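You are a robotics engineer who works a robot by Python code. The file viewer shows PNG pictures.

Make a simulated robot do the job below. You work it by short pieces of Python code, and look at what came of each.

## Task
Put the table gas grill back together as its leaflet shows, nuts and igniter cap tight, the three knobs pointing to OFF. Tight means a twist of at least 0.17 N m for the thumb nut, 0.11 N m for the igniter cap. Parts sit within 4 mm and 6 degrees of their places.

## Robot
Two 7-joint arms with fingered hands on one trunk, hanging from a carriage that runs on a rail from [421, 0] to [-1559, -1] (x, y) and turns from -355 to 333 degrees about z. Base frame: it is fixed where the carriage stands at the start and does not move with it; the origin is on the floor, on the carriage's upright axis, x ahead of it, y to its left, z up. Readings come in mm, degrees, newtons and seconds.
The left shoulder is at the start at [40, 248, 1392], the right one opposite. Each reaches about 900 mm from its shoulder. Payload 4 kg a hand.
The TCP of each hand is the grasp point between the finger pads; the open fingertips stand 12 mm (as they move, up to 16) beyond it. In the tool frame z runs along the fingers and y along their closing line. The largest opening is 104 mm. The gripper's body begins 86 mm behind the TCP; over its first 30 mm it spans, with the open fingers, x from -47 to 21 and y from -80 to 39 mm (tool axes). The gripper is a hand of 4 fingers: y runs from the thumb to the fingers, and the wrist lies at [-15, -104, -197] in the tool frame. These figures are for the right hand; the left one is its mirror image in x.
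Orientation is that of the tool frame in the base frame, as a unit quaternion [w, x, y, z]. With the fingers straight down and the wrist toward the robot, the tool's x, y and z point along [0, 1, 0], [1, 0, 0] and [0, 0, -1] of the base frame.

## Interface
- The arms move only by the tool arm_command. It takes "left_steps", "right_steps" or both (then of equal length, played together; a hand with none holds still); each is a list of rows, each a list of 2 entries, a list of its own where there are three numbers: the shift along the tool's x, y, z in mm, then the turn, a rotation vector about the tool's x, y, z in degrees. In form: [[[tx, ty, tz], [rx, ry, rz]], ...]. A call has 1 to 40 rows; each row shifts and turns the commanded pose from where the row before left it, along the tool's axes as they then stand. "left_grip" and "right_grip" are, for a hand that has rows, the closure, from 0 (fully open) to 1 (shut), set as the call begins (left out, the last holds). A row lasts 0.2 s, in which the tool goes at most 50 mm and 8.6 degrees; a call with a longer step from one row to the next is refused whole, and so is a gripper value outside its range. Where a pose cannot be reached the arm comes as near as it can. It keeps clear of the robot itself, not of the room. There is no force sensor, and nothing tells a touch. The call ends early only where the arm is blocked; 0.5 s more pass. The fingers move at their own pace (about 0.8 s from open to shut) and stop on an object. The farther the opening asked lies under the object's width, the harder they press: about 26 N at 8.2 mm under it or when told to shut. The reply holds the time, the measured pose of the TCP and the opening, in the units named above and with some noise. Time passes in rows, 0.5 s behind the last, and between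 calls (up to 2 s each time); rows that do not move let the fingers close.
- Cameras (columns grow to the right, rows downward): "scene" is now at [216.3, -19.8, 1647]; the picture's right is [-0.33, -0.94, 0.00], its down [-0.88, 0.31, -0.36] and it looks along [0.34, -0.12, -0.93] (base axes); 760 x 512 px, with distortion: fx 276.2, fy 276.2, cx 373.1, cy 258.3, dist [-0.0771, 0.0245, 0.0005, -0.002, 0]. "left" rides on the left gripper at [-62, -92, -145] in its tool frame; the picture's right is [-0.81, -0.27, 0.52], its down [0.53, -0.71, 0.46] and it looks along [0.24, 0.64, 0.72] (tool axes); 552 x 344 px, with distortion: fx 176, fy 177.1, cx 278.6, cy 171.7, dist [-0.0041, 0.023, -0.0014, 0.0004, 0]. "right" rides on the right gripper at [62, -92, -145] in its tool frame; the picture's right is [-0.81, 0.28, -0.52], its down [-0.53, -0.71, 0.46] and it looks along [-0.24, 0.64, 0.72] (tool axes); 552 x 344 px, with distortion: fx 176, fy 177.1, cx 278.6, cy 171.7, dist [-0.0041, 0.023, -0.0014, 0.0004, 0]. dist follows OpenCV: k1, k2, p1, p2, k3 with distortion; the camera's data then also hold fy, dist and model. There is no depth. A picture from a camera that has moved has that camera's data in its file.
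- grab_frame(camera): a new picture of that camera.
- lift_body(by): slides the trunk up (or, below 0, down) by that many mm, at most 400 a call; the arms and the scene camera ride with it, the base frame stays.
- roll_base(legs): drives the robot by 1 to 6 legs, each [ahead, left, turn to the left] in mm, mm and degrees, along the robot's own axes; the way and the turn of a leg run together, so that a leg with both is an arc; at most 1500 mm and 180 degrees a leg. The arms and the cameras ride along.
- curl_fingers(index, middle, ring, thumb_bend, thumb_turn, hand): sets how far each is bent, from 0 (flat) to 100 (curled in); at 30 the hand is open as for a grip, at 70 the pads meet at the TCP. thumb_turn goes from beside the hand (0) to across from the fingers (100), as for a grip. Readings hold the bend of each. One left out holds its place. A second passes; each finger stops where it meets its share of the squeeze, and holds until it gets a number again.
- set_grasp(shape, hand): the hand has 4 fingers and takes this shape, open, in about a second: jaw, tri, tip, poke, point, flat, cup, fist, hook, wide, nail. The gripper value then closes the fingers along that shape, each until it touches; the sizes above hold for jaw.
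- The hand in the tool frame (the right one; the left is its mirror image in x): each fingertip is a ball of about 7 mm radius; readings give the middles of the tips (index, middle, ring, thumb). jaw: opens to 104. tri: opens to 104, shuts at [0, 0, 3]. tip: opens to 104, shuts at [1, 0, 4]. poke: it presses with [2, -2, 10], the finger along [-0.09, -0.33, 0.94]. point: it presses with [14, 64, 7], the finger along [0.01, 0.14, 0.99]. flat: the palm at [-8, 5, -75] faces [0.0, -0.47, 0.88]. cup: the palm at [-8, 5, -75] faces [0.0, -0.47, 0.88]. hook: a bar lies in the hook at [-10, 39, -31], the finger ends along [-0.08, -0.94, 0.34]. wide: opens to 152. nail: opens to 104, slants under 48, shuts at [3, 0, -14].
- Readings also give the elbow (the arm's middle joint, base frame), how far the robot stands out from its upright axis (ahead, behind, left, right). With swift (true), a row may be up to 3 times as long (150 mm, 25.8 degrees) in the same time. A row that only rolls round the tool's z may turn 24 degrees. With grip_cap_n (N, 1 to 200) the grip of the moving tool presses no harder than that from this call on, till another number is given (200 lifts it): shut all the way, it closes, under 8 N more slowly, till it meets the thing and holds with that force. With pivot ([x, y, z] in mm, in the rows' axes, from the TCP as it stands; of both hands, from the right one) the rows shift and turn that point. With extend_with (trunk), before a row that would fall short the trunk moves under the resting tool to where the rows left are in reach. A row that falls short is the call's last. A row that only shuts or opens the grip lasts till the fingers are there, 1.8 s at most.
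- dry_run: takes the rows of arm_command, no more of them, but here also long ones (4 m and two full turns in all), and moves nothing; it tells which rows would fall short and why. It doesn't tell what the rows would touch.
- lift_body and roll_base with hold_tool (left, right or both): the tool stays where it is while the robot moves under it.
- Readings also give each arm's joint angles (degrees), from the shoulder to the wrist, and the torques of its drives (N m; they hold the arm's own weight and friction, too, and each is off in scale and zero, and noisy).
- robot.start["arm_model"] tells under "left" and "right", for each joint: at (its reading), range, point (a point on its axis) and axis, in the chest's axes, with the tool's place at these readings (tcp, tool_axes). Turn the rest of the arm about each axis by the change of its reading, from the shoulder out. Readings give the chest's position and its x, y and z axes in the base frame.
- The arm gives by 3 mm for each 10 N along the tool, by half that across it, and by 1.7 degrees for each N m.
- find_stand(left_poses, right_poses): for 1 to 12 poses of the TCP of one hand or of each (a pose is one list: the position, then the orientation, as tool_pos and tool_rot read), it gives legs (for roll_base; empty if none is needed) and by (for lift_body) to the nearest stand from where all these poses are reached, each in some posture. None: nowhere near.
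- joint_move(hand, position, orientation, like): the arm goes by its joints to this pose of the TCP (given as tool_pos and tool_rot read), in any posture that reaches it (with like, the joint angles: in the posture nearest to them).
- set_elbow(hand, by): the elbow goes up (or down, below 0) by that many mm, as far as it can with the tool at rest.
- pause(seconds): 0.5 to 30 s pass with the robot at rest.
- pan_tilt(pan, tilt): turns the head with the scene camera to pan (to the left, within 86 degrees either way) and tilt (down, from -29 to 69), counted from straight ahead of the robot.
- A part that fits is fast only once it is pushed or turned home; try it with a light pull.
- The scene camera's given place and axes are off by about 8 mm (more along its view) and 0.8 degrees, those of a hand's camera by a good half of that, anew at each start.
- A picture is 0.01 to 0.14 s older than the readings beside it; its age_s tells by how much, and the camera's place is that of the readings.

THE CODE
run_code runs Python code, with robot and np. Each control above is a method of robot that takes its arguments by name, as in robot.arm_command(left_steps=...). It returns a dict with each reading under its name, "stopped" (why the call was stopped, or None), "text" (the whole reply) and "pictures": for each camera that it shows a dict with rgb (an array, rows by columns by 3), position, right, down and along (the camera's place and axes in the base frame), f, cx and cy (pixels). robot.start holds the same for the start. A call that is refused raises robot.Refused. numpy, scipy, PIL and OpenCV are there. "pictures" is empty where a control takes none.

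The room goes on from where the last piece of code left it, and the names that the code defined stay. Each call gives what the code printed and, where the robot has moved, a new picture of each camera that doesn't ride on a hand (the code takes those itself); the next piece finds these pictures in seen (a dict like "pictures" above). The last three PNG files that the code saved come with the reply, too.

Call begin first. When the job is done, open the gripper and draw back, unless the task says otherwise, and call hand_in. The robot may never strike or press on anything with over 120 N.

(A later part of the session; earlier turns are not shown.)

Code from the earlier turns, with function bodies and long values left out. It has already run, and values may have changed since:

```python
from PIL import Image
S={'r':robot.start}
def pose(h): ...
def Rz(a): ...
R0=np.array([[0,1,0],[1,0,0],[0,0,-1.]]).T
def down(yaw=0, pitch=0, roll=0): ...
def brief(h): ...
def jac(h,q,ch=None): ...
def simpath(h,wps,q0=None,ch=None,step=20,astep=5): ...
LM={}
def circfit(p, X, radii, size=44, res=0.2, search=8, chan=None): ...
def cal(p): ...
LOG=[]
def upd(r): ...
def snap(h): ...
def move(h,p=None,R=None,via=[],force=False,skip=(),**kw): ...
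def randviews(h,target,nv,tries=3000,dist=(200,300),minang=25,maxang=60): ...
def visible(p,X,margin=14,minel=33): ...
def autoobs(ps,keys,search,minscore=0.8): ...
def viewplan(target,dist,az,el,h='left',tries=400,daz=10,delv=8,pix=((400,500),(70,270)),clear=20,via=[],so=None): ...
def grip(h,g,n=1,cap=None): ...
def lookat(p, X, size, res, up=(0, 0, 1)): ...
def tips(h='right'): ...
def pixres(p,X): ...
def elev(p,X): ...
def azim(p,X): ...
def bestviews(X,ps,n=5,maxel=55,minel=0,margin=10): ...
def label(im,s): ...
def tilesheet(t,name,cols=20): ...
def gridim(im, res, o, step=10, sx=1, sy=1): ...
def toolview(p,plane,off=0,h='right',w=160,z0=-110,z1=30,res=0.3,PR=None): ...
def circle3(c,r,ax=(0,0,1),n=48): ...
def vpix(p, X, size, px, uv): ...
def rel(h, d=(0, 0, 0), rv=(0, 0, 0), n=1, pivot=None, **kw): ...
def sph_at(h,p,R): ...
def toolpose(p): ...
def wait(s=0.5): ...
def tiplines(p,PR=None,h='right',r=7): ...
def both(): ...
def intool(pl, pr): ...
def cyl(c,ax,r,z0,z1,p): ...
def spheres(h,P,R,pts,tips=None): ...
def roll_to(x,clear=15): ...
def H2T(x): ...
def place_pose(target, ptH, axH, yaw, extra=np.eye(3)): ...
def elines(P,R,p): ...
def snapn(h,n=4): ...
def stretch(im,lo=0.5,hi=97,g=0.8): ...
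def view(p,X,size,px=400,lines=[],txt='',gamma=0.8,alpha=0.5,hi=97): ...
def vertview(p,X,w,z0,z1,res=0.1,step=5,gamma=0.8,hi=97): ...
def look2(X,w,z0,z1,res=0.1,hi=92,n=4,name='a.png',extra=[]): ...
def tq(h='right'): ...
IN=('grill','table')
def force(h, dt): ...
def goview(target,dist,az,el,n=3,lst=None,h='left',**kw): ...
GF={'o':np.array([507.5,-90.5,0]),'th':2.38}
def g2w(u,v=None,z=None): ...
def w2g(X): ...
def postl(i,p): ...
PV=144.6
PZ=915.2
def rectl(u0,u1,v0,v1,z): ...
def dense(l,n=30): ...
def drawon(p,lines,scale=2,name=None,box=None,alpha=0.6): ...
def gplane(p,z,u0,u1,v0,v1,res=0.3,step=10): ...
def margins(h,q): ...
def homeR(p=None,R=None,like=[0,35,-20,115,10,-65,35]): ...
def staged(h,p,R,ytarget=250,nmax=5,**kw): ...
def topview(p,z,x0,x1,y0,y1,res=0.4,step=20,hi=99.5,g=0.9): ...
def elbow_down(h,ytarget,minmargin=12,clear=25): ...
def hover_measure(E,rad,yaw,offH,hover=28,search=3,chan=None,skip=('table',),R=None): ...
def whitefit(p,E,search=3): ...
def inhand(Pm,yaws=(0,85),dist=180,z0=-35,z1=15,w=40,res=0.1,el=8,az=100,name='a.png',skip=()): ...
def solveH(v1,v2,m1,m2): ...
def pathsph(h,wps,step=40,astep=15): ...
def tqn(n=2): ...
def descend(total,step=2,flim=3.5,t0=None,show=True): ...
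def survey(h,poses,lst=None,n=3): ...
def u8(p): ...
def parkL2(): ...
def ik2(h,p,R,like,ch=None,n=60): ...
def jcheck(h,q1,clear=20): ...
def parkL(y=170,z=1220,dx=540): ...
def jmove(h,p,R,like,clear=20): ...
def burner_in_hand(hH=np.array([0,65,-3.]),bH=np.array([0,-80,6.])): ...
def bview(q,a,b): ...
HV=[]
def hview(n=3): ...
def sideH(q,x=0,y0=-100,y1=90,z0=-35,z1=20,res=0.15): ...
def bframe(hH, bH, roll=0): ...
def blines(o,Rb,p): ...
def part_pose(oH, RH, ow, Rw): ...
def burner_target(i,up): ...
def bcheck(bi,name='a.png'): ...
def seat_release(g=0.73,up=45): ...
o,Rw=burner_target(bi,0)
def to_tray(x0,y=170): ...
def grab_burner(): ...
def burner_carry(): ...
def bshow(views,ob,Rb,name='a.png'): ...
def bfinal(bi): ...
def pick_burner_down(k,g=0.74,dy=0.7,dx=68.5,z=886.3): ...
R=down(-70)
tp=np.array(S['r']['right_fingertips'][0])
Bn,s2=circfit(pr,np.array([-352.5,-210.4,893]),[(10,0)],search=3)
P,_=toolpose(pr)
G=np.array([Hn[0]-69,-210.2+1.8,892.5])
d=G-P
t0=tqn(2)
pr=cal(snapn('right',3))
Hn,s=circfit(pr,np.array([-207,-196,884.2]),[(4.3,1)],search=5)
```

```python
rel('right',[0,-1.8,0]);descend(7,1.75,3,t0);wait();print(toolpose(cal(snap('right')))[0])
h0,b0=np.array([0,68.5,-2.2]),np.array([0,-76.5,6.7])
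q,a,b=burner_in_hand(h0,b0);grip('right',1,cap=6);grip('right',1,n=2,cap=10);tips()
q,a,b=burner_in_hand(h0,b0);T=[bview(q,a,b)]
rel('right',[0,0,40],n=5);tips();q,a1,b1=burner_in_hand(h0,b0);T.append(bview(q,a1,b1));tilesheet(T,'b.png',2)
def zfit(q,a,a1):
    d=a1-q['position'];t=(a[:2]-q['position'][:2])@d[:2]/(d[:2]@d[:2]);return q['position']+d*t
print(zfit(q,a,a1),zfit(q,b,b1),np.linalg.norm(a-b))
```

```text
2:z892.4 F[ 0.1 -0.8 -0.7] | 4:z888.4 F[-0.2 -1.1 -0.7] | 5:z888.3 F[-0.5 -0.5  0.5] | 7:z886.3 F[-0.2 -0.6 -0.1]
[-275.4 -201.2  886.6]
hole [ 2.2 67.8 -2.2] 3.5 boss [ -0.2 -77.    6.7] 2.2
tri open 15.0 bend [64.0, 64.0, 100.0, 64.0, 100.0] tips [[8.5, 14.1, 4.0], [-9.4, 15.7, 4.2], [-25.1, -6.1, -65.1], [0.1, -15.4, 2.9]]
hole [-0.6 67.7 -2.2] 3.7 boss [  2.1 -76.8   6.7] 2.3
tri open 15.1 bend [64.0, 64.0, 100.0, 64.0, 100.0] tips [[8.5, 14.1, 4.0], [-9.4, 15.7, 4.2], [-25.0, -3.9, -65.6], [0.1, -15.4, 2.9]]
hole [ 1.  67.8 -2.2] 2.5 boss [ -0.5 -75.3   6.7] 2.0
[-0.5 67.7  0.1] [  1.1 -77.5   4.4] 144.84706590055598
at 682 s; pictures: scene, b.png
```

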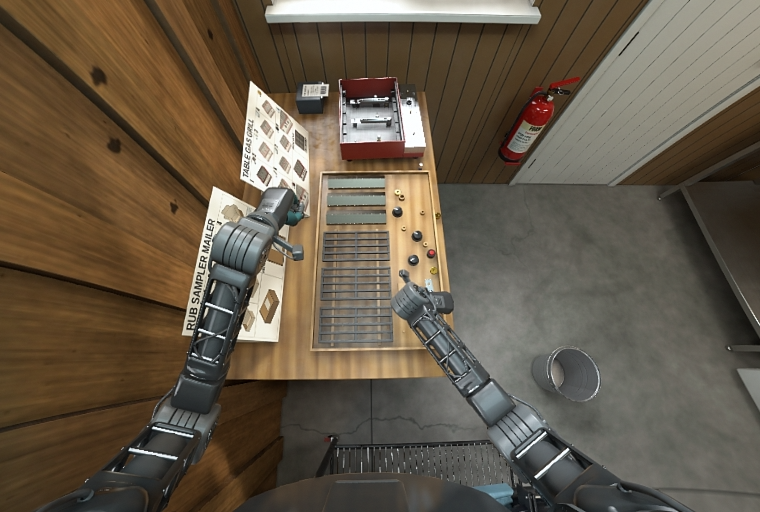

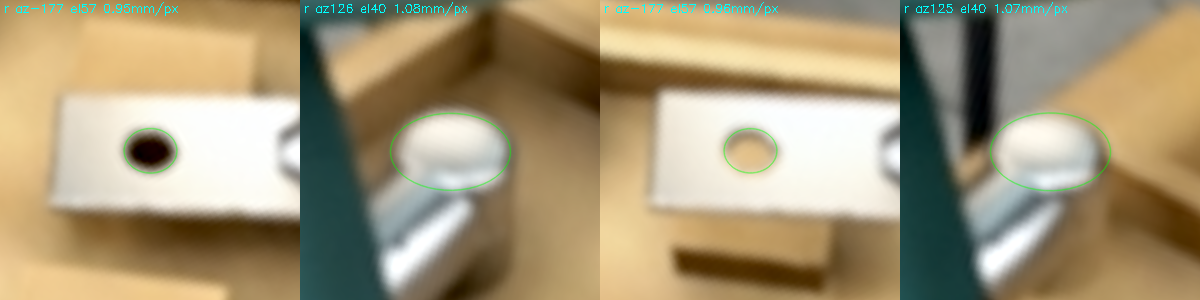

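```python
aa,bb=np.array([-0.5,67.7,0.1]),np.array([1.4,-77.2,4.4])
P,_=pose('right')
move('right',[-200,-230,1070],down(0),via=[([P[0]+8,P[1]-10,965],down(-84)),([-230,-210,1000],down(-40))],skip=('table',),quiet=True)
roll_to(-30);bi=-1
ob,Rb=bframe(aa,bb);p,R=part_pose(ob,Rb,*burner_target(bi,24))
wps=[(p+[-10,-30,110],R),(p+[0,0,70],R),(p+[0,0,-24],R)];so=pathsph('right',wps)
ST=g2w(116.4*bi,PV,PZ)
v=viewplan(ST+[0,-10,12],185,95,58,pix=((410,460),(120,220)),daz=15,delv=5,clear=15,tries=4000,so=so)
move('left',*v,step=35,astep=8)
move('right',p+[0,0,70],R,via=[(p+[-10,-30,110],R)],skip=('grill',),quiet=True)
q,a1,b1=burner_in_hand(aa,bb);hH,bH=zfit(q,aa,a1),zfit(q,bb,b1);print(hH,bH);Image.fromarray(bview(q,a1,b1)).save('b.png')
ob,Rb=bframe(hH,bH);p,R=part_pose(ob,Rb,*burner_target(bi,24))
move('right',p+[0,0,12],R,skip=IN,step=20);pr,pl=bcheck(bi)
```

```text
chest [-27.1, 0.8, 1537.6]
left t 691.8 pos [441.5 166.5 935.8] yaw 4.7 z [0.003, -0.173, -0.985] open 0.0 q [-5.9, 12.5, -18.5, 89.4, 1.4, -43.2, 30.7] elb [10.1, 312.3, 1219.7]
hole [ 4.3 67.   0.1] 2.7 boss [ -1.4 -73.2   4.4] 1.8
[-0.5 66.8  7.1] [  1.5 -77.2   0.2]
right t 695.8 pos [387.9 -18.9 956.1] yaw 1.8 z [0.005, -0.113, -0.994] open 14.7 q [11.7, 14.2, -60.9, 88.8, -19.0, -68.7, 63.3] elb [93.5, -297.7, 1226.0]
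hole-stud [ 0.  -0.6 40.4] boss-jet [ 0.5 -1.  38.2]
at 696 s; pictures: scene, b.png, a.png
```

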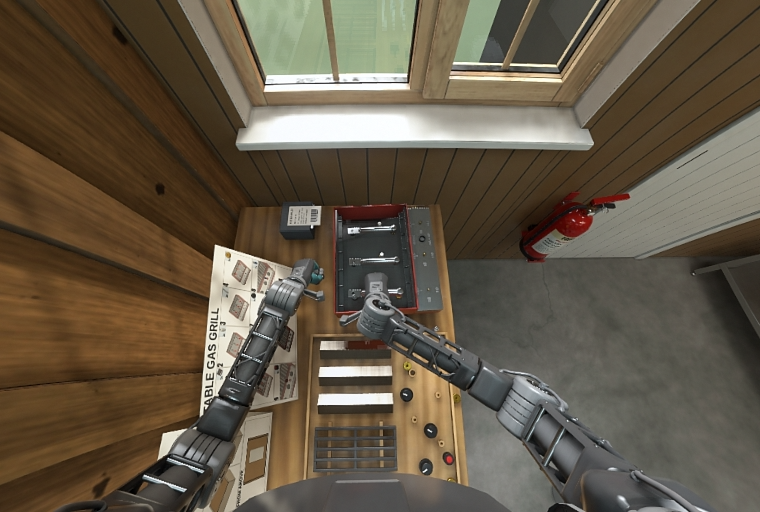

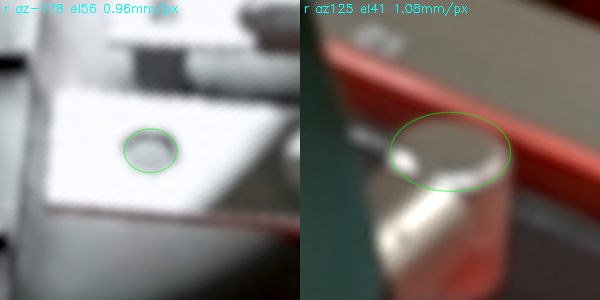

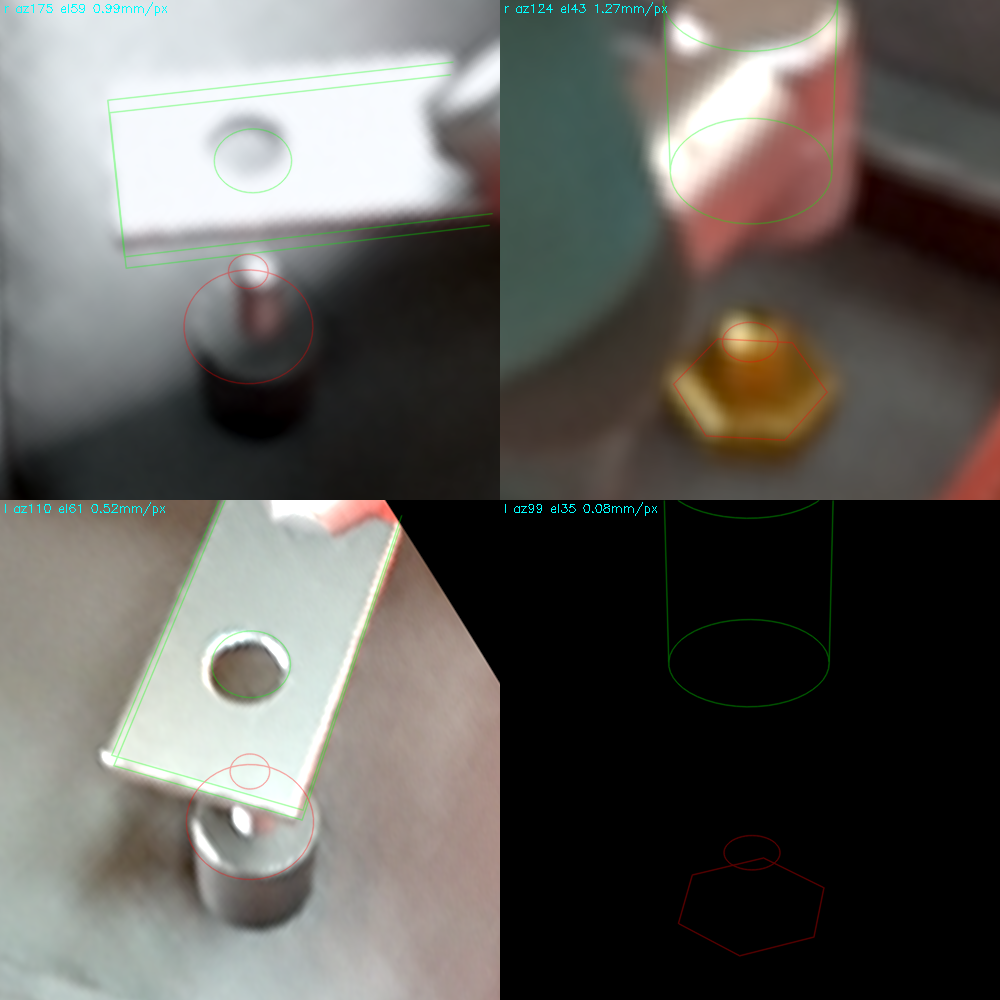

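```python
t0=tq();rel('right',[0.5,-1.6,-14],rv=[0,0,0.9],n=2)
dn,F=descend(30,2.5,5.0,t0);tips()
pr,pl=bcheck(bi)
```

```text
2:z939.2 F[-0.4 -0.2  0.6] | 5:z936.2 F[ 0.1 -0.3 -0.1] | 8:z934.4 F[-0.4 -0.3  0.3] | 10:z930.4 F[ 0.  -0.5 -0.1] | 12:z928.3 F[-0.  -0.3  0.1] | 15:z926.3 F[ 0.5  0.  -0.3] | 18:z922.4 F[-0.1 -0.2  0.1] | 20:z920.8 F[-0.3 -0.5  0.5] | 22:z917.9 F[-0.1 -0.6  0.9] | 25:z918.5 F[-1.4 -0.7  4.6] | 28:z912.6 F[-1.  -0.2  0.8] | 30:z909.8 F[ 0.4  0.4 -0.5]
tri open 6.8 bend [70.0, 71.0, 100.0, 67.0, 100.0] tips [[7.7, 8.2, 3.4], [-8.9, 6.5, 1.0], [-25.0, -3.9, -65.6], [0.8, -4.6, 1.4]]
hole-stud [-1.8 -2.2 -4.9] boss-jet [ 0.6 -2.7 -7.1]
at 705 s; pictures: scene, a.png
```

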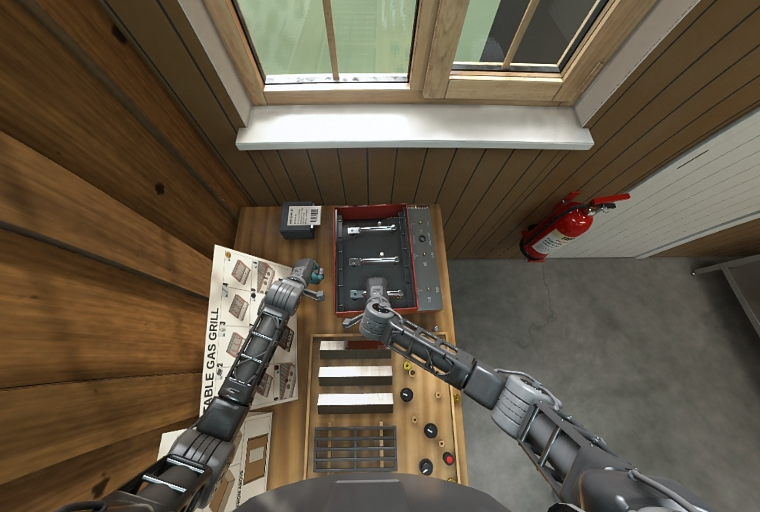

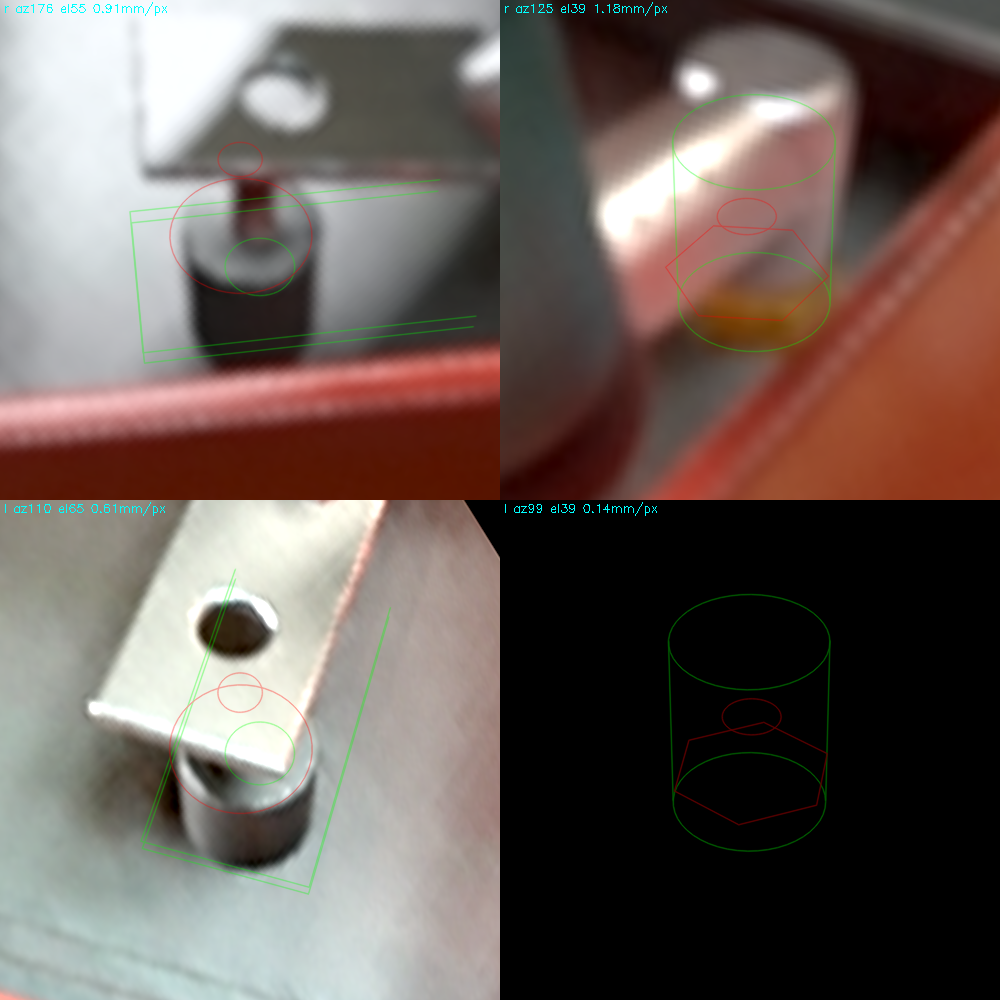

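```python
def tabview(bi,n=3):
    wait();pr=cal(snapn('right',n));pl=cal(snapn('left',n));ST=g2w(116.4*bi,PV,PZ)
    return [vertview(q,ST,40,895,955,0.15,hi=99) for q in(pr,pl)]+[vertview(pr,g2w(116.4*bi,0,900),40,885,945,0.15,hi=99)]
tips();rel('right',[-1.0,0,0]);T=tabview(bi);tips()
grip('right',0.93,n=2);T+=tabview(bi);tips()
tilesheet(T,'a.png',3)
```

```text
tri open 5.4 bend [70.0, 71.0, 100.0, 73.0, 100.0] tips [[8.1, 7.8, 3.5], [-8.8, 4.3, 1.0], [-25.0, -3.9, -65.6], [0.8, -4.6, 1.4]]
tri open 3.1 bend [70.0, 71.0, 100.0, 73.0, 100.0] tips [[8.1, 7.8, 3.5], [-8.6, 4.9, 2.8], [-25.0, -3.9, -65.6], [0.8, -4.6, 1.4]]
tri open 6.4 bend [69.0, 71.0, 100.0, 68.0, 100.0] tips [[8.0, 9.4, 4.0], [-9.1, 6.4, 0.7], [-25.0, -3.9, -65.6], [0.5, -7.1, 2.4]]
at 708 s; pictures: scene, a.png
```

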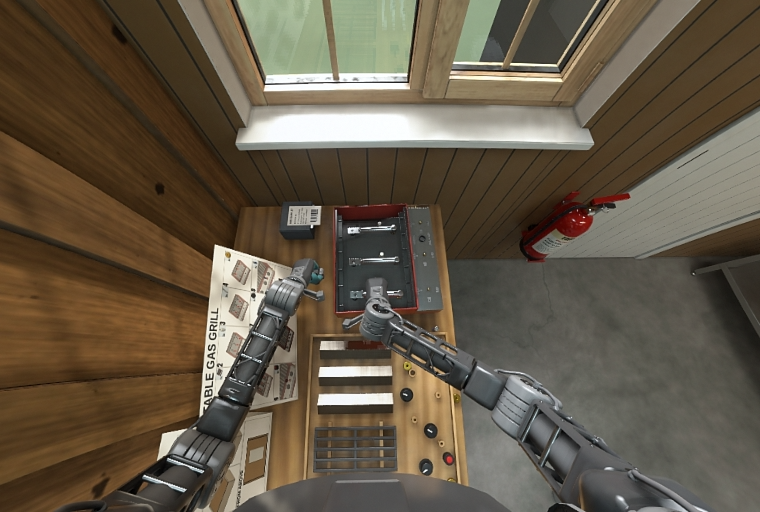

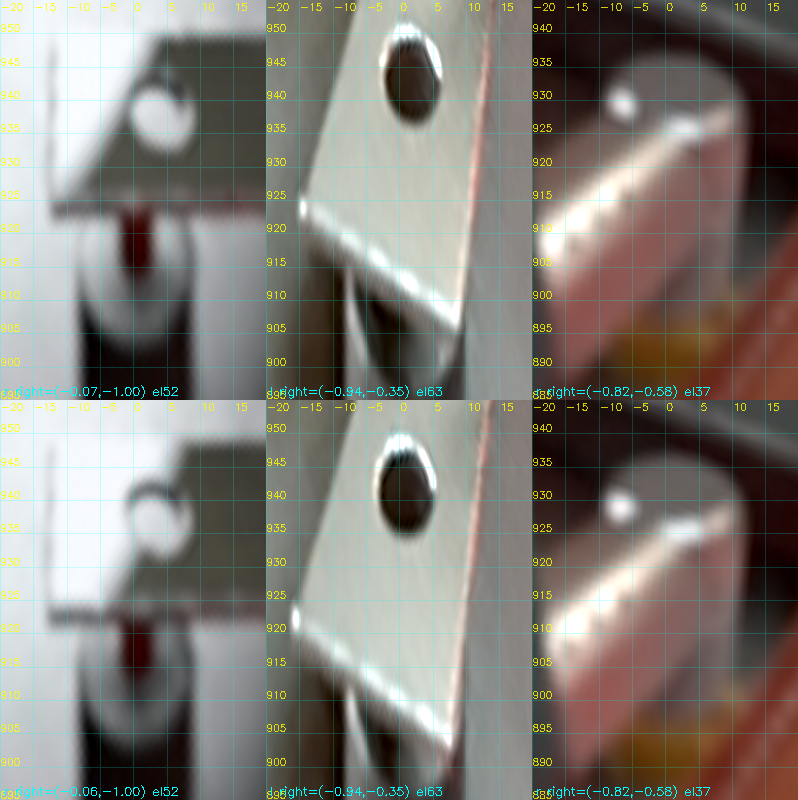

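```python
rel('right',[-0.5,1.8,0]);grip('right',0.89,n=2);T=tabview(bi);tips()
grip('right',0.85,n=2);T+=tabview(bi);tips()
tilesheet(T,'a.png',3)
```

```text
tri open 12.0 bend [69.0, 70.0, 100.0, 66.0, 100.0] tips [[8.3, 9.6, 3.1], [-7.5, 8.7, 2.7], [-25.0, -3.9, -65.6], [0.7, -9.0, 1.2]]
tri open 15.3 bend [64.0, 64.0, 95.0, 64.0, 100.0] tips [[9.3, 15.0, 2.9], [-8.1, 14.5, 3.8], [-24.5, -6.8, -55.1], [-0.2, -15.6, 3.1]]
at 711 s; pictures: scene, a.png
```

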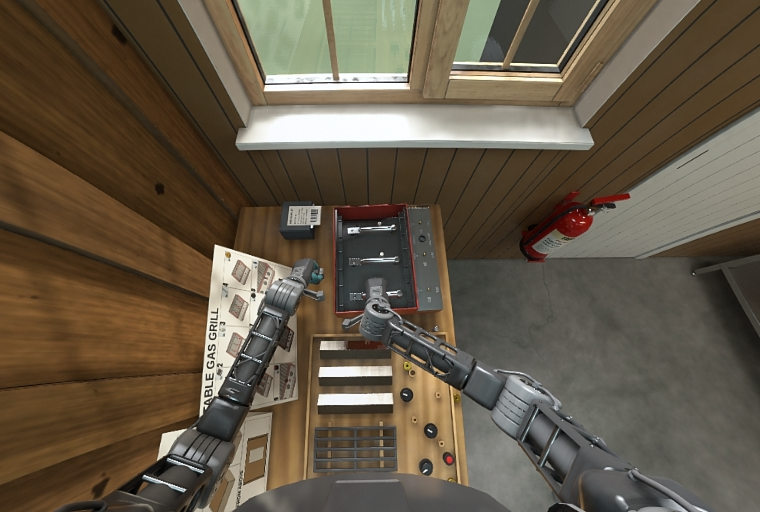

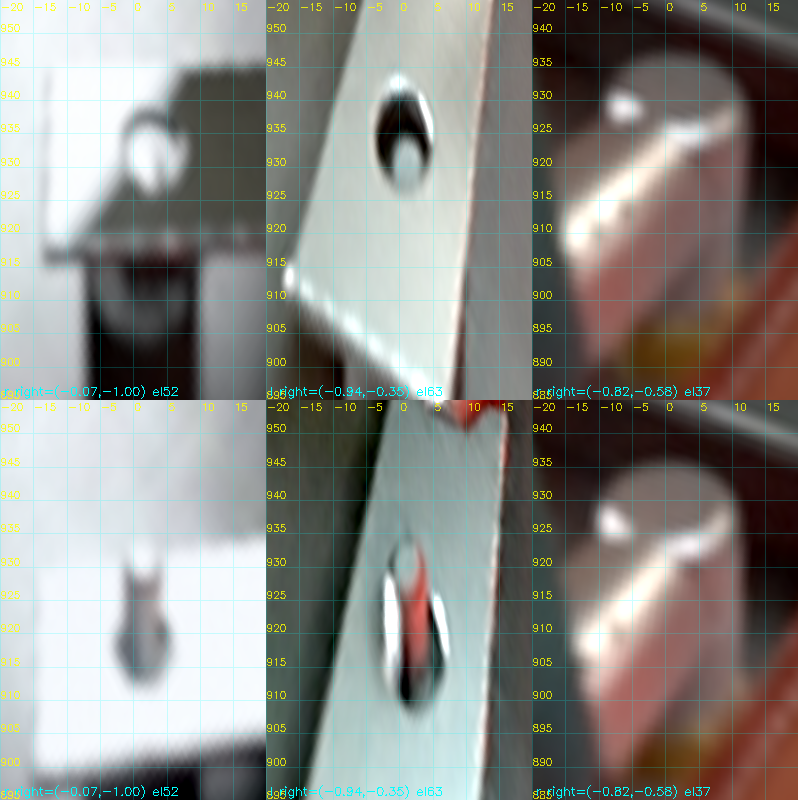

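```python
t0=tqn(2);grip('right',0.75,n=2);print(force('right',tq()-t0));tips()
rel('right',[0,0,25],n=6);rel('right',[0,0,60],n=3)
move('right',[400,-150,1050],down(0),skip=('grill',))
FV=[];survey('right',[([480,-170,1030],down(10,-15)),([600,-130,1030],down(20,-20))],FV)
ln=[l for i in(-1,0,1) for l in blines(*burner_target(i,0),cal(FV[0]))]
Image.fromarray(np.vstack([drawon(cal(p),[],2.2,box=(0,20,330,344)) for p in FV[:1]])).save('a.png')
T=[view(cal(FV[j]),burner_target(i,0)[0]+Rz(GF['th'])@c,50,200,blines(*burner_target(i,0),cal(FV[j])),hi=98,alpha=0.35) for i,j in((-1,0),(0,0),(1,1)) for c in([0,0,0],[0,-145,-5])];tilesheet(T,'b.png')
```

```text
[-0.4 -0.1  0.6]
tri open 25.9 bend [60.0, 60.0, 95.0, 60.0, 100.0] tips [[9.0, 19.7, 4.1], [-8.0, 19.7, 4.0], [-24.5, -6.8, -55.1], [-0.3, -21.4, 3.5]]
right t 716.9 pos [ 399.4 -149.1 1050.6] yaw 0.3 z [0.006, -0.003, -1.0] open 26.0 q [7.5, 38.9, -48.4, 115.6, -0.6, -67.8, 58.7] elb [69.5, -432.1, 1278.0]
at 720 s; pictures: scene, a.png, b.png
```

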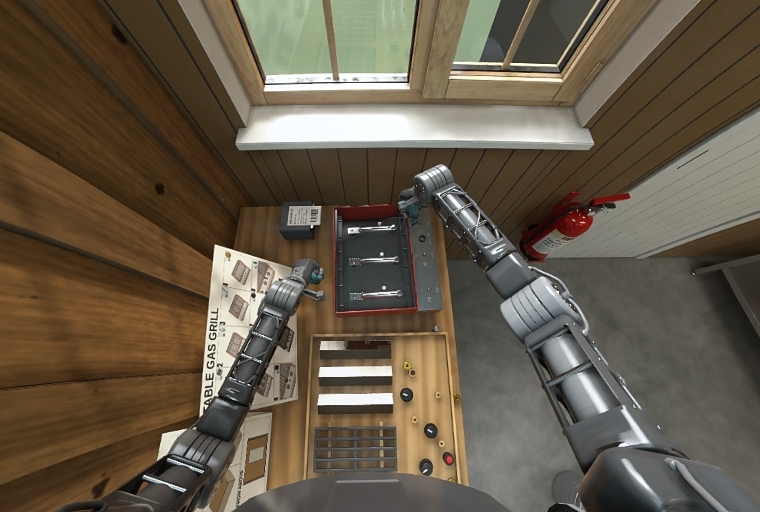

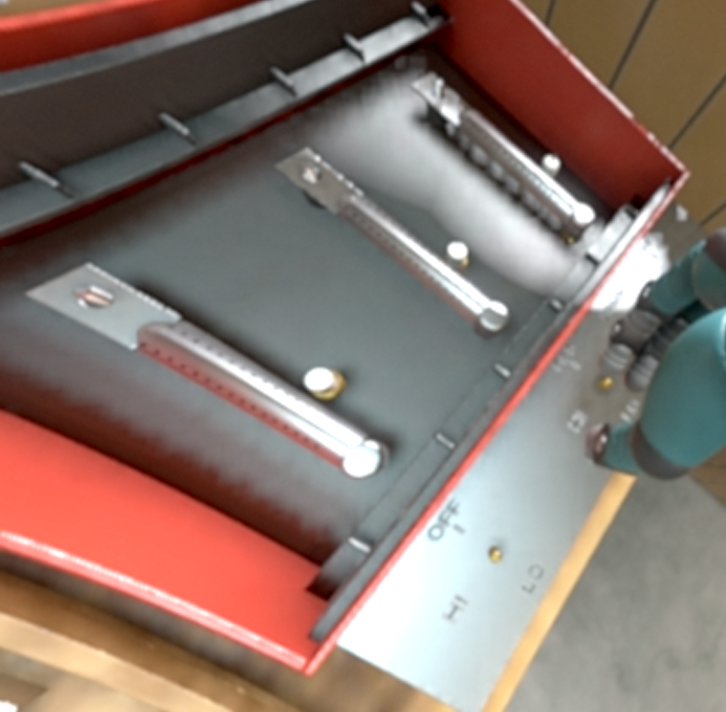

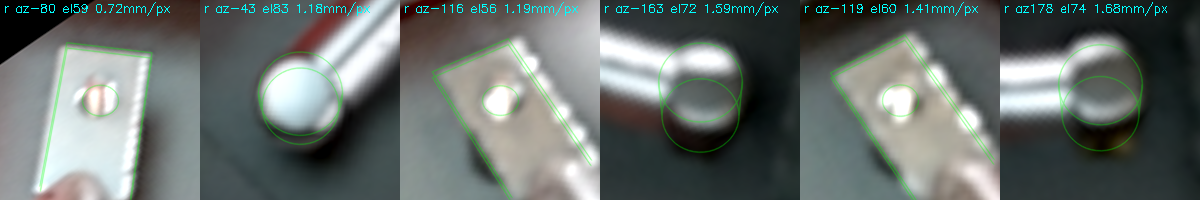

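```python
move('right',[430,-260,1080],down(0),quiet=True);elbow_down('right',440)
staged('left',pose('left')[0]+[0,10,160],pose('left')[1]);parkL();roll_to(-300)
grip('right',0.69)
E=LM['nutA'].copy();E[2]=880.7
def nut_hover(E,yaw,offH=(-1.0,0,-0.5),hover=26):
    R=down(yaw);G=np.array(E)+R@H2T(offH)
    move('right',G+[0,0,hover+50],R,skip=('table',),quiet=True);wait();move('right',G+[0,0,hover],R,skip=('table',),step=15,quiet=True);wait()
    pr=cal(snapn('right',3));P,Rm=toolpose(pr);En,s=circfit(pr,E,[(2.9,1),(12,0)],search=3);d=En+R@H2T(offH)-P;print('seen',En-E,'score %.1f'%s,'todo',d)
    Image.fromarray(view(pr,En,70,400,[circle3(En,3),circle3(En,12)]+tiplines(pr,toolpose(pr)),hi=99.9)).save('a.png');return d
d=nut_hover(E,-40);tips()
```

```text
right elbow [12.1, -438.3, 1274.7] planned [  12.8 -436.8 1273.6]
left t 725.6 pos [ 440.4  173.4 1095.6] yaw 4.6 z [0.003, -0.176, -0.984] open 0.0 q [-6.2, 17.4, -15.3, 116.5, 6.9, -68.6, 30.4] elb [10.2, 338.9, 1225.8]
left t 726.8 pos [ 514.2  171.1 1220.1] yaw -5.0 z [0.255, -0.022, -0.967] open 0.0 q [6.5, 17.5, -17.7, 121.0, 2.9, -71.7, 20.7] elb [75.7, 335.2, 1229.2]
chest [-300.1, -0.5, 1538.7]
seen [-1.2 -2.3  0. ] score 2.5 todo [ -0.2  -2.6 -25.7]
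tri open 31.4 bend [57.0, 58.0, 95.0, 58.0, 100.0] tips [[9.6, 22.1, 4.5], [-8.4, 24.0, 3.5], [-24.5, -6.8, -55.1], [0.0, -24.2, 3.0]]
at 734 s; pictures: scene, a.png
```

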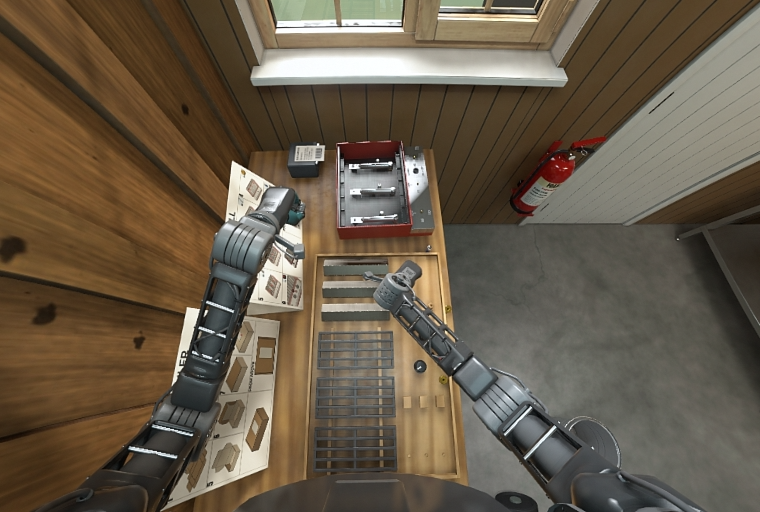

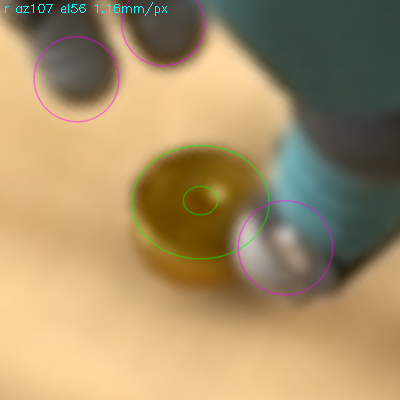

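```python
def nut_down(d,E,extra=3):
    rel('right',[d[0],d[1],0]);t0=tqn(2);rel('right',[0,0,d[2]+10],n=3);dn,F=descend(10+extra,1.5,2.0,t0)
    if F[2]>2: rel('right',[0,0,2.2])
    wait();pr=cal(snapn('right',3));P,Rm=toolpose(pr);En,s=circfit(pr,E,[(2.9,1),(12,0)],search=4);hh=R0@Rm.T@(En-P);print('nut in H',hh,P);tips()
    Image.fromarray(view(pr,En,70,400,[circle3(En,3),circle3(En,12)]+tiplines(pr,toolpose(pr)),hi=99.9)).save('a.png');return hh
hh=nut_down(d,E)
```

```text
2:z887.6 F[-0.1 -0.5 -1.1] | 3:z887.5 F[-0.5 -0.3  0.1] | 4:z884.9 F[ 0.1 -0.5 -0.7] | 6:z883.9 F[-0.3  0.1  0. ] | 8:z882.9 F[-0.  -0.5 -1. ] | 9:z881.3 F[ 0.  -0.3 -0.8] | 10:z880.1 F[ 0.4 -0.4 -0.3] | 12:z880.1 F[-0.7 -1.1  3.3]
nut in H [1.4 6.9 0.3] [ 170.3 -115.4  880.4]
tri open 34.2 bend [57.0, 57.0, 95.0, 56.0, 100.0] tips [[9.6, 22.1, 4.5], [-8.4, 24.0, 4.4], [-24.5, -6.8, -55.1], [1.6, -24.6, 2.7]]
at 742 s; pictures: scene, a.png
```

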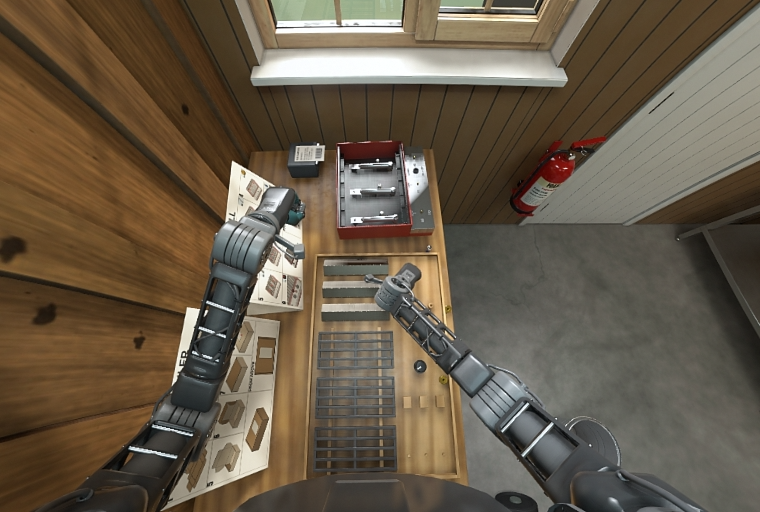

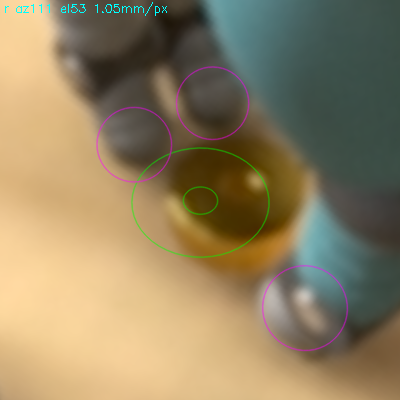

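```python
grip('right',1,cap=5);grip('right',1,n=2,cap=10);tips();rel('right',[0,0,40],n=4);tips()
move('right',[160,-230,1070],down(0),skip=('table',),via=[(pose('right')[0]+[0,-10,60],None)],quiet=True)
roll_to(50)
inhand([520,-190,1100],z0=-25,z1=15,w=50);tips()
```

```text
tri open 16.1 bend [64.0, 65.0, 100.0, 63.0, 100.0] tips [[8.9, 15.3, 4.4], [-9.1, 14.9, 4.0], [-25.8, -4.7, -64.7], [-0.1, -16.8, 3.7]]
tri open 15.7 bend [64.0, 65.0, 100.0, 63.0, 100.0] tips [[8.9, 15.3, 4.4], [-9.1, 14.9, 4.0], [-25.0, -3.7, -66.3], [-0.1, -16.8, 3.7]]
chest [47.5, -0.4, 1539.0]
tri open 16.8 bend [65.0, 65.0, 100.0, 63.0, 100.0] tips [[8.2, 14.1, 3.8], [-8.2, 14.5, 3.8], [-25.0, -3.7, -66.3], [-0.1, -16.8, 3.7]]
at 759 s; pictures: scene, a.png
```

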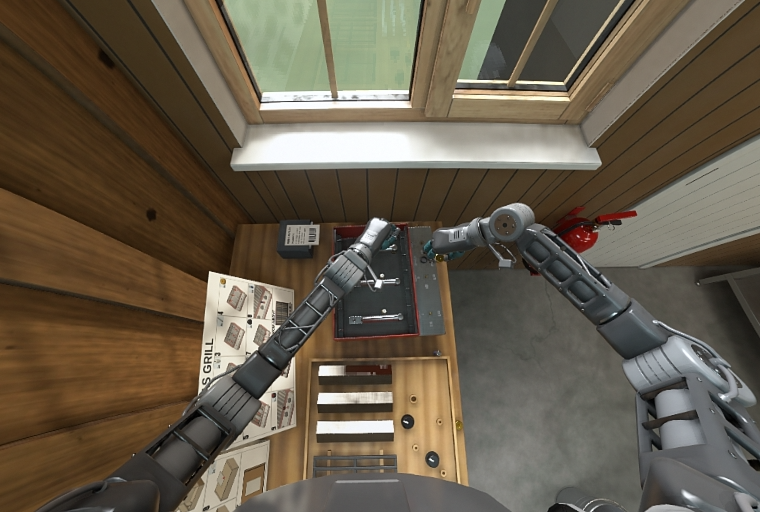

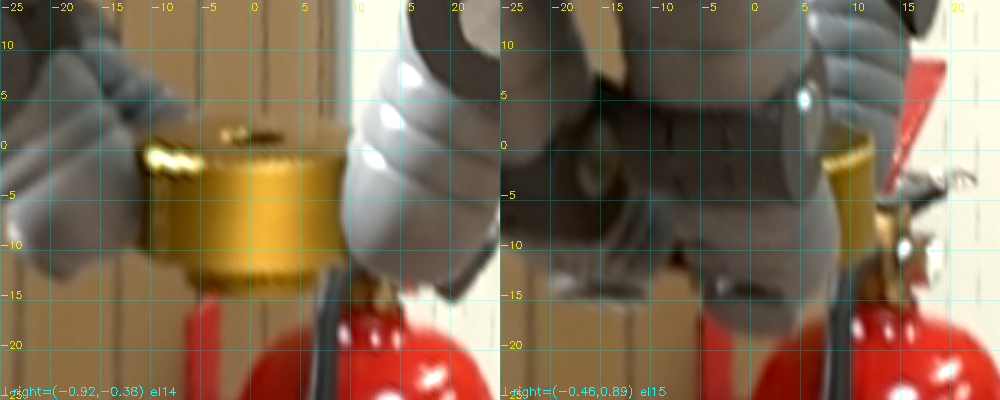

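```python
ptH=np.r_[solveH(*HV,0.3,0.4),-12.7];axH=np.r_[solveH(*HV,0.025,0),1];print(ptH)
def nut_approach(bi,yaw=18,up=14):
    ST=g2w(116.4*bi,PV,PZ+15);p,R=place_pose(ST+[0,0,up],ptH,axH,yaw)
    move('right',[p[0]-40,-170,1080],down(yaw),quiet=True)
    wps=[(p+[-10,-30,110],R),(p+[0,0,70],R),(p+[0,0,-26],R),(p+[0,0,-26],Rz(-45)@R)];so=pathsph('right',wps)
    v=None
    for dist in(175,200,230):
        v=viewplan(ST,dist,95,52,pix=((410,460),(120,220)),daz=15,delv=3,clear=15,tries=3000,so=so)
        if v is not None: break
    move('left',*v,step=30,astep=7,quiet=True)
    move('right',p+[0,0,60],R,via=[(p+[-10,-30,110],R)],skip=('grill',),quiet=True);wait()
    move('right',p,R,skip=IN,step=15,quiet=True);wait();move('right',p,R,skip=IN,step=15);return ST
bi=1;ST=nut_approach(bi)
look2(ST,50,905,975,res=0.125,hi=98);P,Rm=toolpose(S['pr']);print(P+Rm@H2T(ptH)-ST)
```

```text
[ -0.4   0.2 -12.7]
no view 0
no view 2
right t 769.1 pos [620.6  58.2 956.9] yaw 18.0 z [-0.02, -0.02, -1.0] open 16.1 q [37.3, -1.6, -64.7, 49.3, 8.9, -43.3, 43.4] elb [293.2, -209.0, 1290.9]
[ 1.6  0.1 13.8]
at 770 s; pictures: scene, a.png
```

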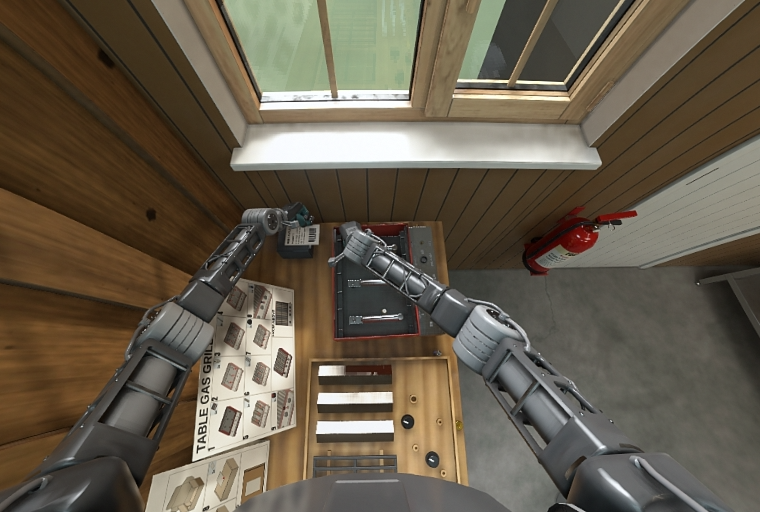

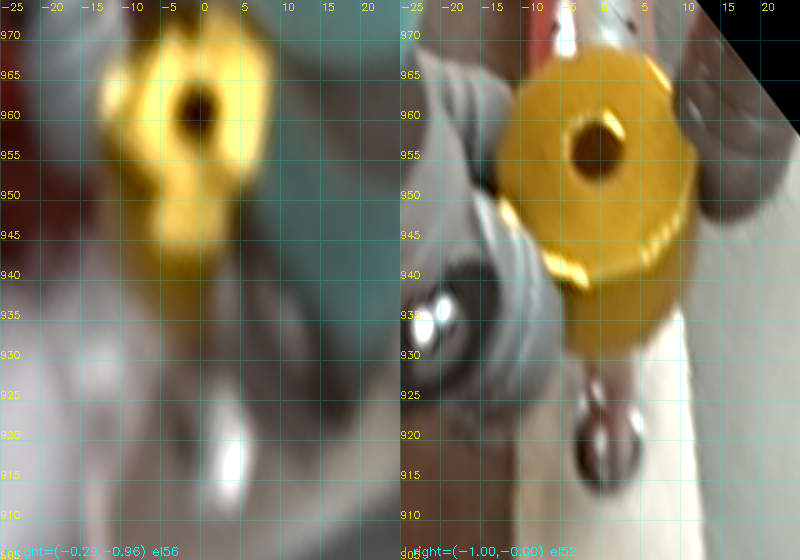

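```python
rel('right',[-1.7,-1.8,0]);rel('right',[0,0,-10],n=2)
T=look2(ST,50,905,965,res=0.15,hi=98,name=None)
dn,F=descend(18,1.5,2.2)
look2(ST,50,905,965,res=0.15,hi=98,extra=T);tips()
```

```text
2:z945.2 F[-0.3  0.5  0.3] | 3:z944.2 F[-0.7 -0.5  0.9] | 4:z942.9 F[ 0.3  0.5 -0.6] | 6:z941.6 F[-0.8 -0.4  1.3] | 8:z939.1 F[-0.5  0.7 -0.3] | 9:z937.0 F[-0.8  0.1  0.4] | 10:z936.1 F[-1.1  1.3  0.1] | 12:z935.7 F[-2.7  1.8  3.5]
tri open 14.9 bend [65.0, 65.0, 100.0, 63.0, 100.0] tips [[8.7, 13.5, 3.8], [-9.8, 13.4, 4.2], [-25.0, -3.7, -66.3], [-0.2, -17.5, 3.5]]
at 778 s; pictures: scene, a.png
```

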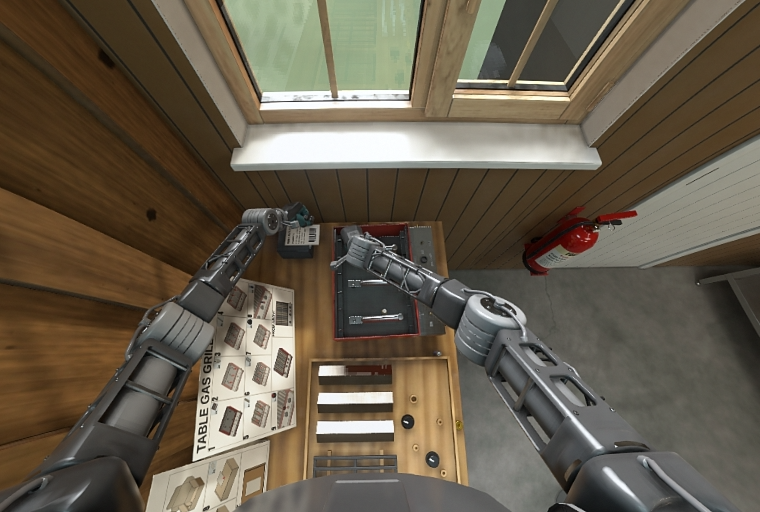

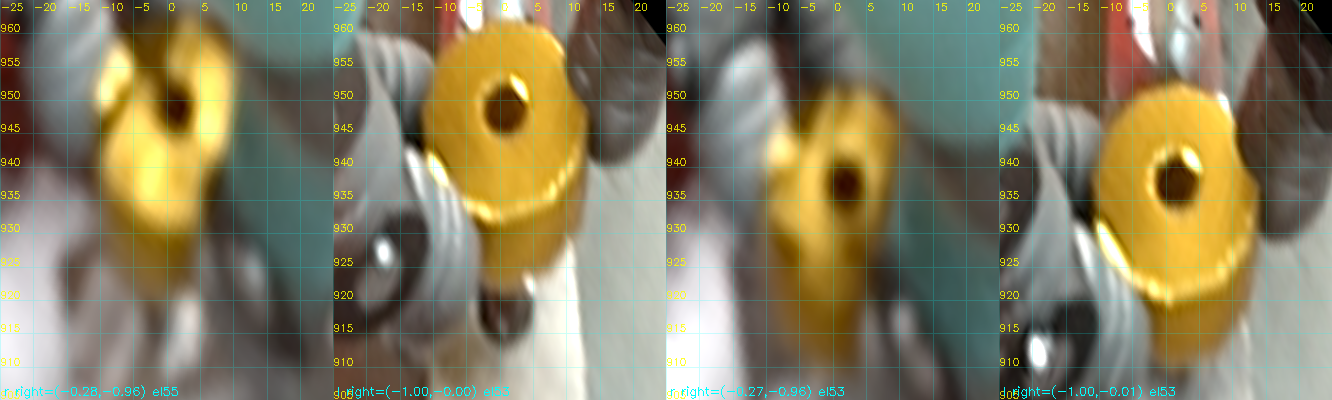

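```python
def wrench(dt,h='right'):
    P,R,pts,J=jac(h,S['r'][h+'_joint angles']);Jf=np.r_[J[:3]/1000,J[3:]/200]
    w=1/np.array([.25,.25,.15,.15,.035,.035,.03]);A=np.r_[Jf.T*w[:,None],np.diag([0,0,0,1/.15,1/.15,0])[3:5]]
    return -np.linalg.lstsq(A,np.r_[dt*w,0,0],rcond=None)[0]
def turn(a,dz=0,pivH=(-0.8,0,0),step=6):
    n=int(np.ceil(abs(a)/step));return rel('right',[0,0,dz],rv=[0,0,a],n=n,pivot=H2T(pivH))
def nutpic(n=3):
    wait();pl=cal(snapn('left',n));return vertview(pl,ST,40,905,955,0.15,hi=98)
T=[]
for i in range(3):
    turn(-18);T.append(nutpic());brief('right');print(tq());tips()
tilesheet(T,'a.png')
```

```text
right t 779.2 pos [616.5  59.  935.3] yaw 0.1 z [-0.016, -0.013, -1.0] open 15.1 q [44.4, -6.6, -84.2, 38.7, 10.4, -47.0, 76.2] elb [312.6, -183.9, 1312.5]
[15.7 -3.5  4.8  2.1 -0.3 -0.3 -0. ]
tri open 15.1 bend [65.0, 65.0, 100.0, 63.0, 100.0] tips [[8.9, 12.8, 3.8], [-9.8, 13.4, 4.2], [-25.0, -3.7, -66.3], [-0.2, -17.5, 3.5]]
right t 780.6 pos [618.   58.2 934.2] yaw -18.0 z [-0.018, -0.003, -1.0] open 15.5 q [44.3, -16.0, -80.7, 25.0, 6.5, -53.1, 90.2] elb [304.1, -132.0, 1323.4]
[15.3 -5.8  2.8  2.  -0.3 -0.3 -0. ]
tri open 15.5 bend [66.0, 65.0, 100.0, 63.0, 100.0] tips [[8.9, 12.8, 3.8], [-7.6, 13.8, 2.6], [-25.0, -3.7, -66.3], [-0.3, -17.8, 3.2]]
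right t 781.7 pos [617.5  58.3 934.5] yaw -20.9 z [-0.017, 0.0, -1.0] open 17.5 q [44.6, -18.6, -80.1, 20.8, 6.2, -53.2, 92.3] elb [299.9, -118.4, 1328.4]
[15.7 -9.   2.6  2.5 -0.3 -0.2  0.1]
tri open 17.5 bend [65.0, 65.0, 100.0, 62.0, 100.0] tips [[7.3, 14.2, 3.8], [-8.2, 14.1, 3.6], [-25.0, -3.7, -66.3], [-0.3, -17.8, 3.2]]
at 782 s; pictures: scene, a.png
```

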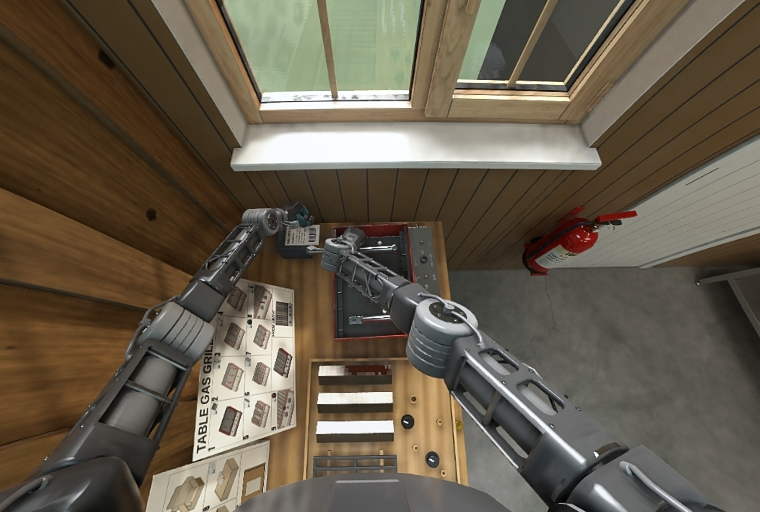

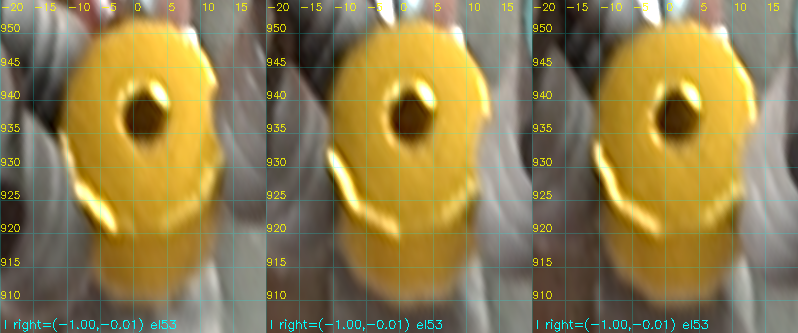

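```python
grip('right',0.70,n=2);tips();rel('right',[0,0,30],n=3);T=[nutpic()];brief('right')
move('right',[600,10,1030],down(5),via=[(pose('right')[0]+[0,-3,45],None)],skip=IN)
P,R=pose('left');o=simpath('left',[(P-[140,0,0],R)]);print(o[-1][0].round(0),o[-1][1]+[140,0,0]);brief('left')
Image.fromarray(T[0]).save('a.png')
```

```text
tri open 31.7 bend [58.0, 58.0, 96.0, 58.0, 100.0] tips [[9.3, 23.2, 4.3], [-8.2, 22.9, 4.6], [-25.1, -7.1, -56.6], [-0.2, -23.0, 2.3]]
right t 784.7 pos [617.3  55.8 964.7] yaw -20.9 z [-0.02, 0.001, -1.0] open 31.7 q [45.8, -10.3, -82.3, 38.3, 9.4, -62.8, 92.8] elb [318.5, -162.8, 1324.2]
check right BAD margins [112.  15.  62.  42. 148.  43.  80.] err 0.0 {'arm': 5} qend [ 49.  16. -85.  77.  16. -61.  74.]
Traceback (most recent call last):
  File "code127", line 3, in <module>
    move('right',[600,10,1030],down(5),via=[(pose('right')[0]+[0,-3,45],None)],skip=IN)
    ~~~~^^^^^^^^^^^^^^^^^^^^^^^^^^^^^^^^^^^^^^^^^^^^^^^^^^^^^^^^^^^^^^^^^^^^^^^^^^^^^^^
  File "code24", line 51, in move
    if not check(h,list(via)+[(p,R)],verbose=False,skip=skip) and not force: raise RuntimeError('path check failed')
                                                                             ^^^^^^^^^^^^^^^^^^^^^^^^^^^^^^^^^^^^^^^
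RuntimeError: path check failed
at 785 s; pictures: scene
```

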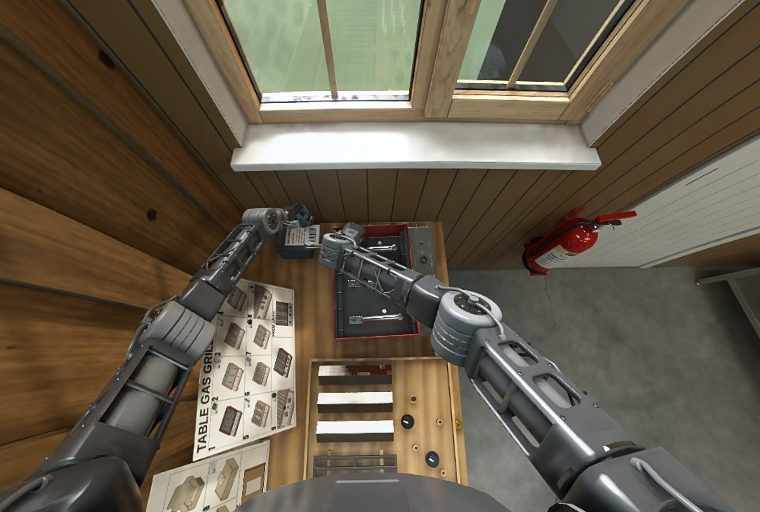

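```python
move('right',[600,0,1030],down(10),via=[(pose('right')[0]+[0,-3,30],down(0))],skip=IN)
brief('left');P,R=pose('left');o=simpath('left',[(P-[150,0,0],R)]);print(o[-1][0].round(0),o[-1][1]+[150,0,0])
ch=(np.array([200,0,1538.]),np.eye(3))
o=simpath('right',[([618,58,1000],down(20)),([618,58,932],down(20)),([618,58,932],down(-45))],None,ch);print(o[-1][0].round(0),o[-1][1],np.min([margins('right',x[0]) for x in o],0))
```

```text
right t 786.4 pos [ 601.3    1.1 1031.1] yaw 9.8 z [0.003, 0.0, -1.0] open 31.7 q [49.9, 18.3, -85.8, 79.2, 17.8, -57.1, 69.5] elb [334.4, -321.0, 1335.1]
left t 786.4 pos [693.9 202.6 954.1] yaw -3.9 z [-0.107, -0.289, -0.951] open 0.0 q [39.4, 19.7, -49.2, 41.1, 60.9, -32.6, 5.7] elb [301.4, 333.9, 1310.0]
[ 15.  40. -47.  85.  36. -35.  38.] [ 329.5  437.7 1288.9]
[ 28.  -8. -78.  57.  -7. -89. 118.] [ 395.6 -175.5 1261. ] [ 94.1  15.4  52.3  51.7 147.6  26.2  53.8]
at 786 s; pictures: scene
```

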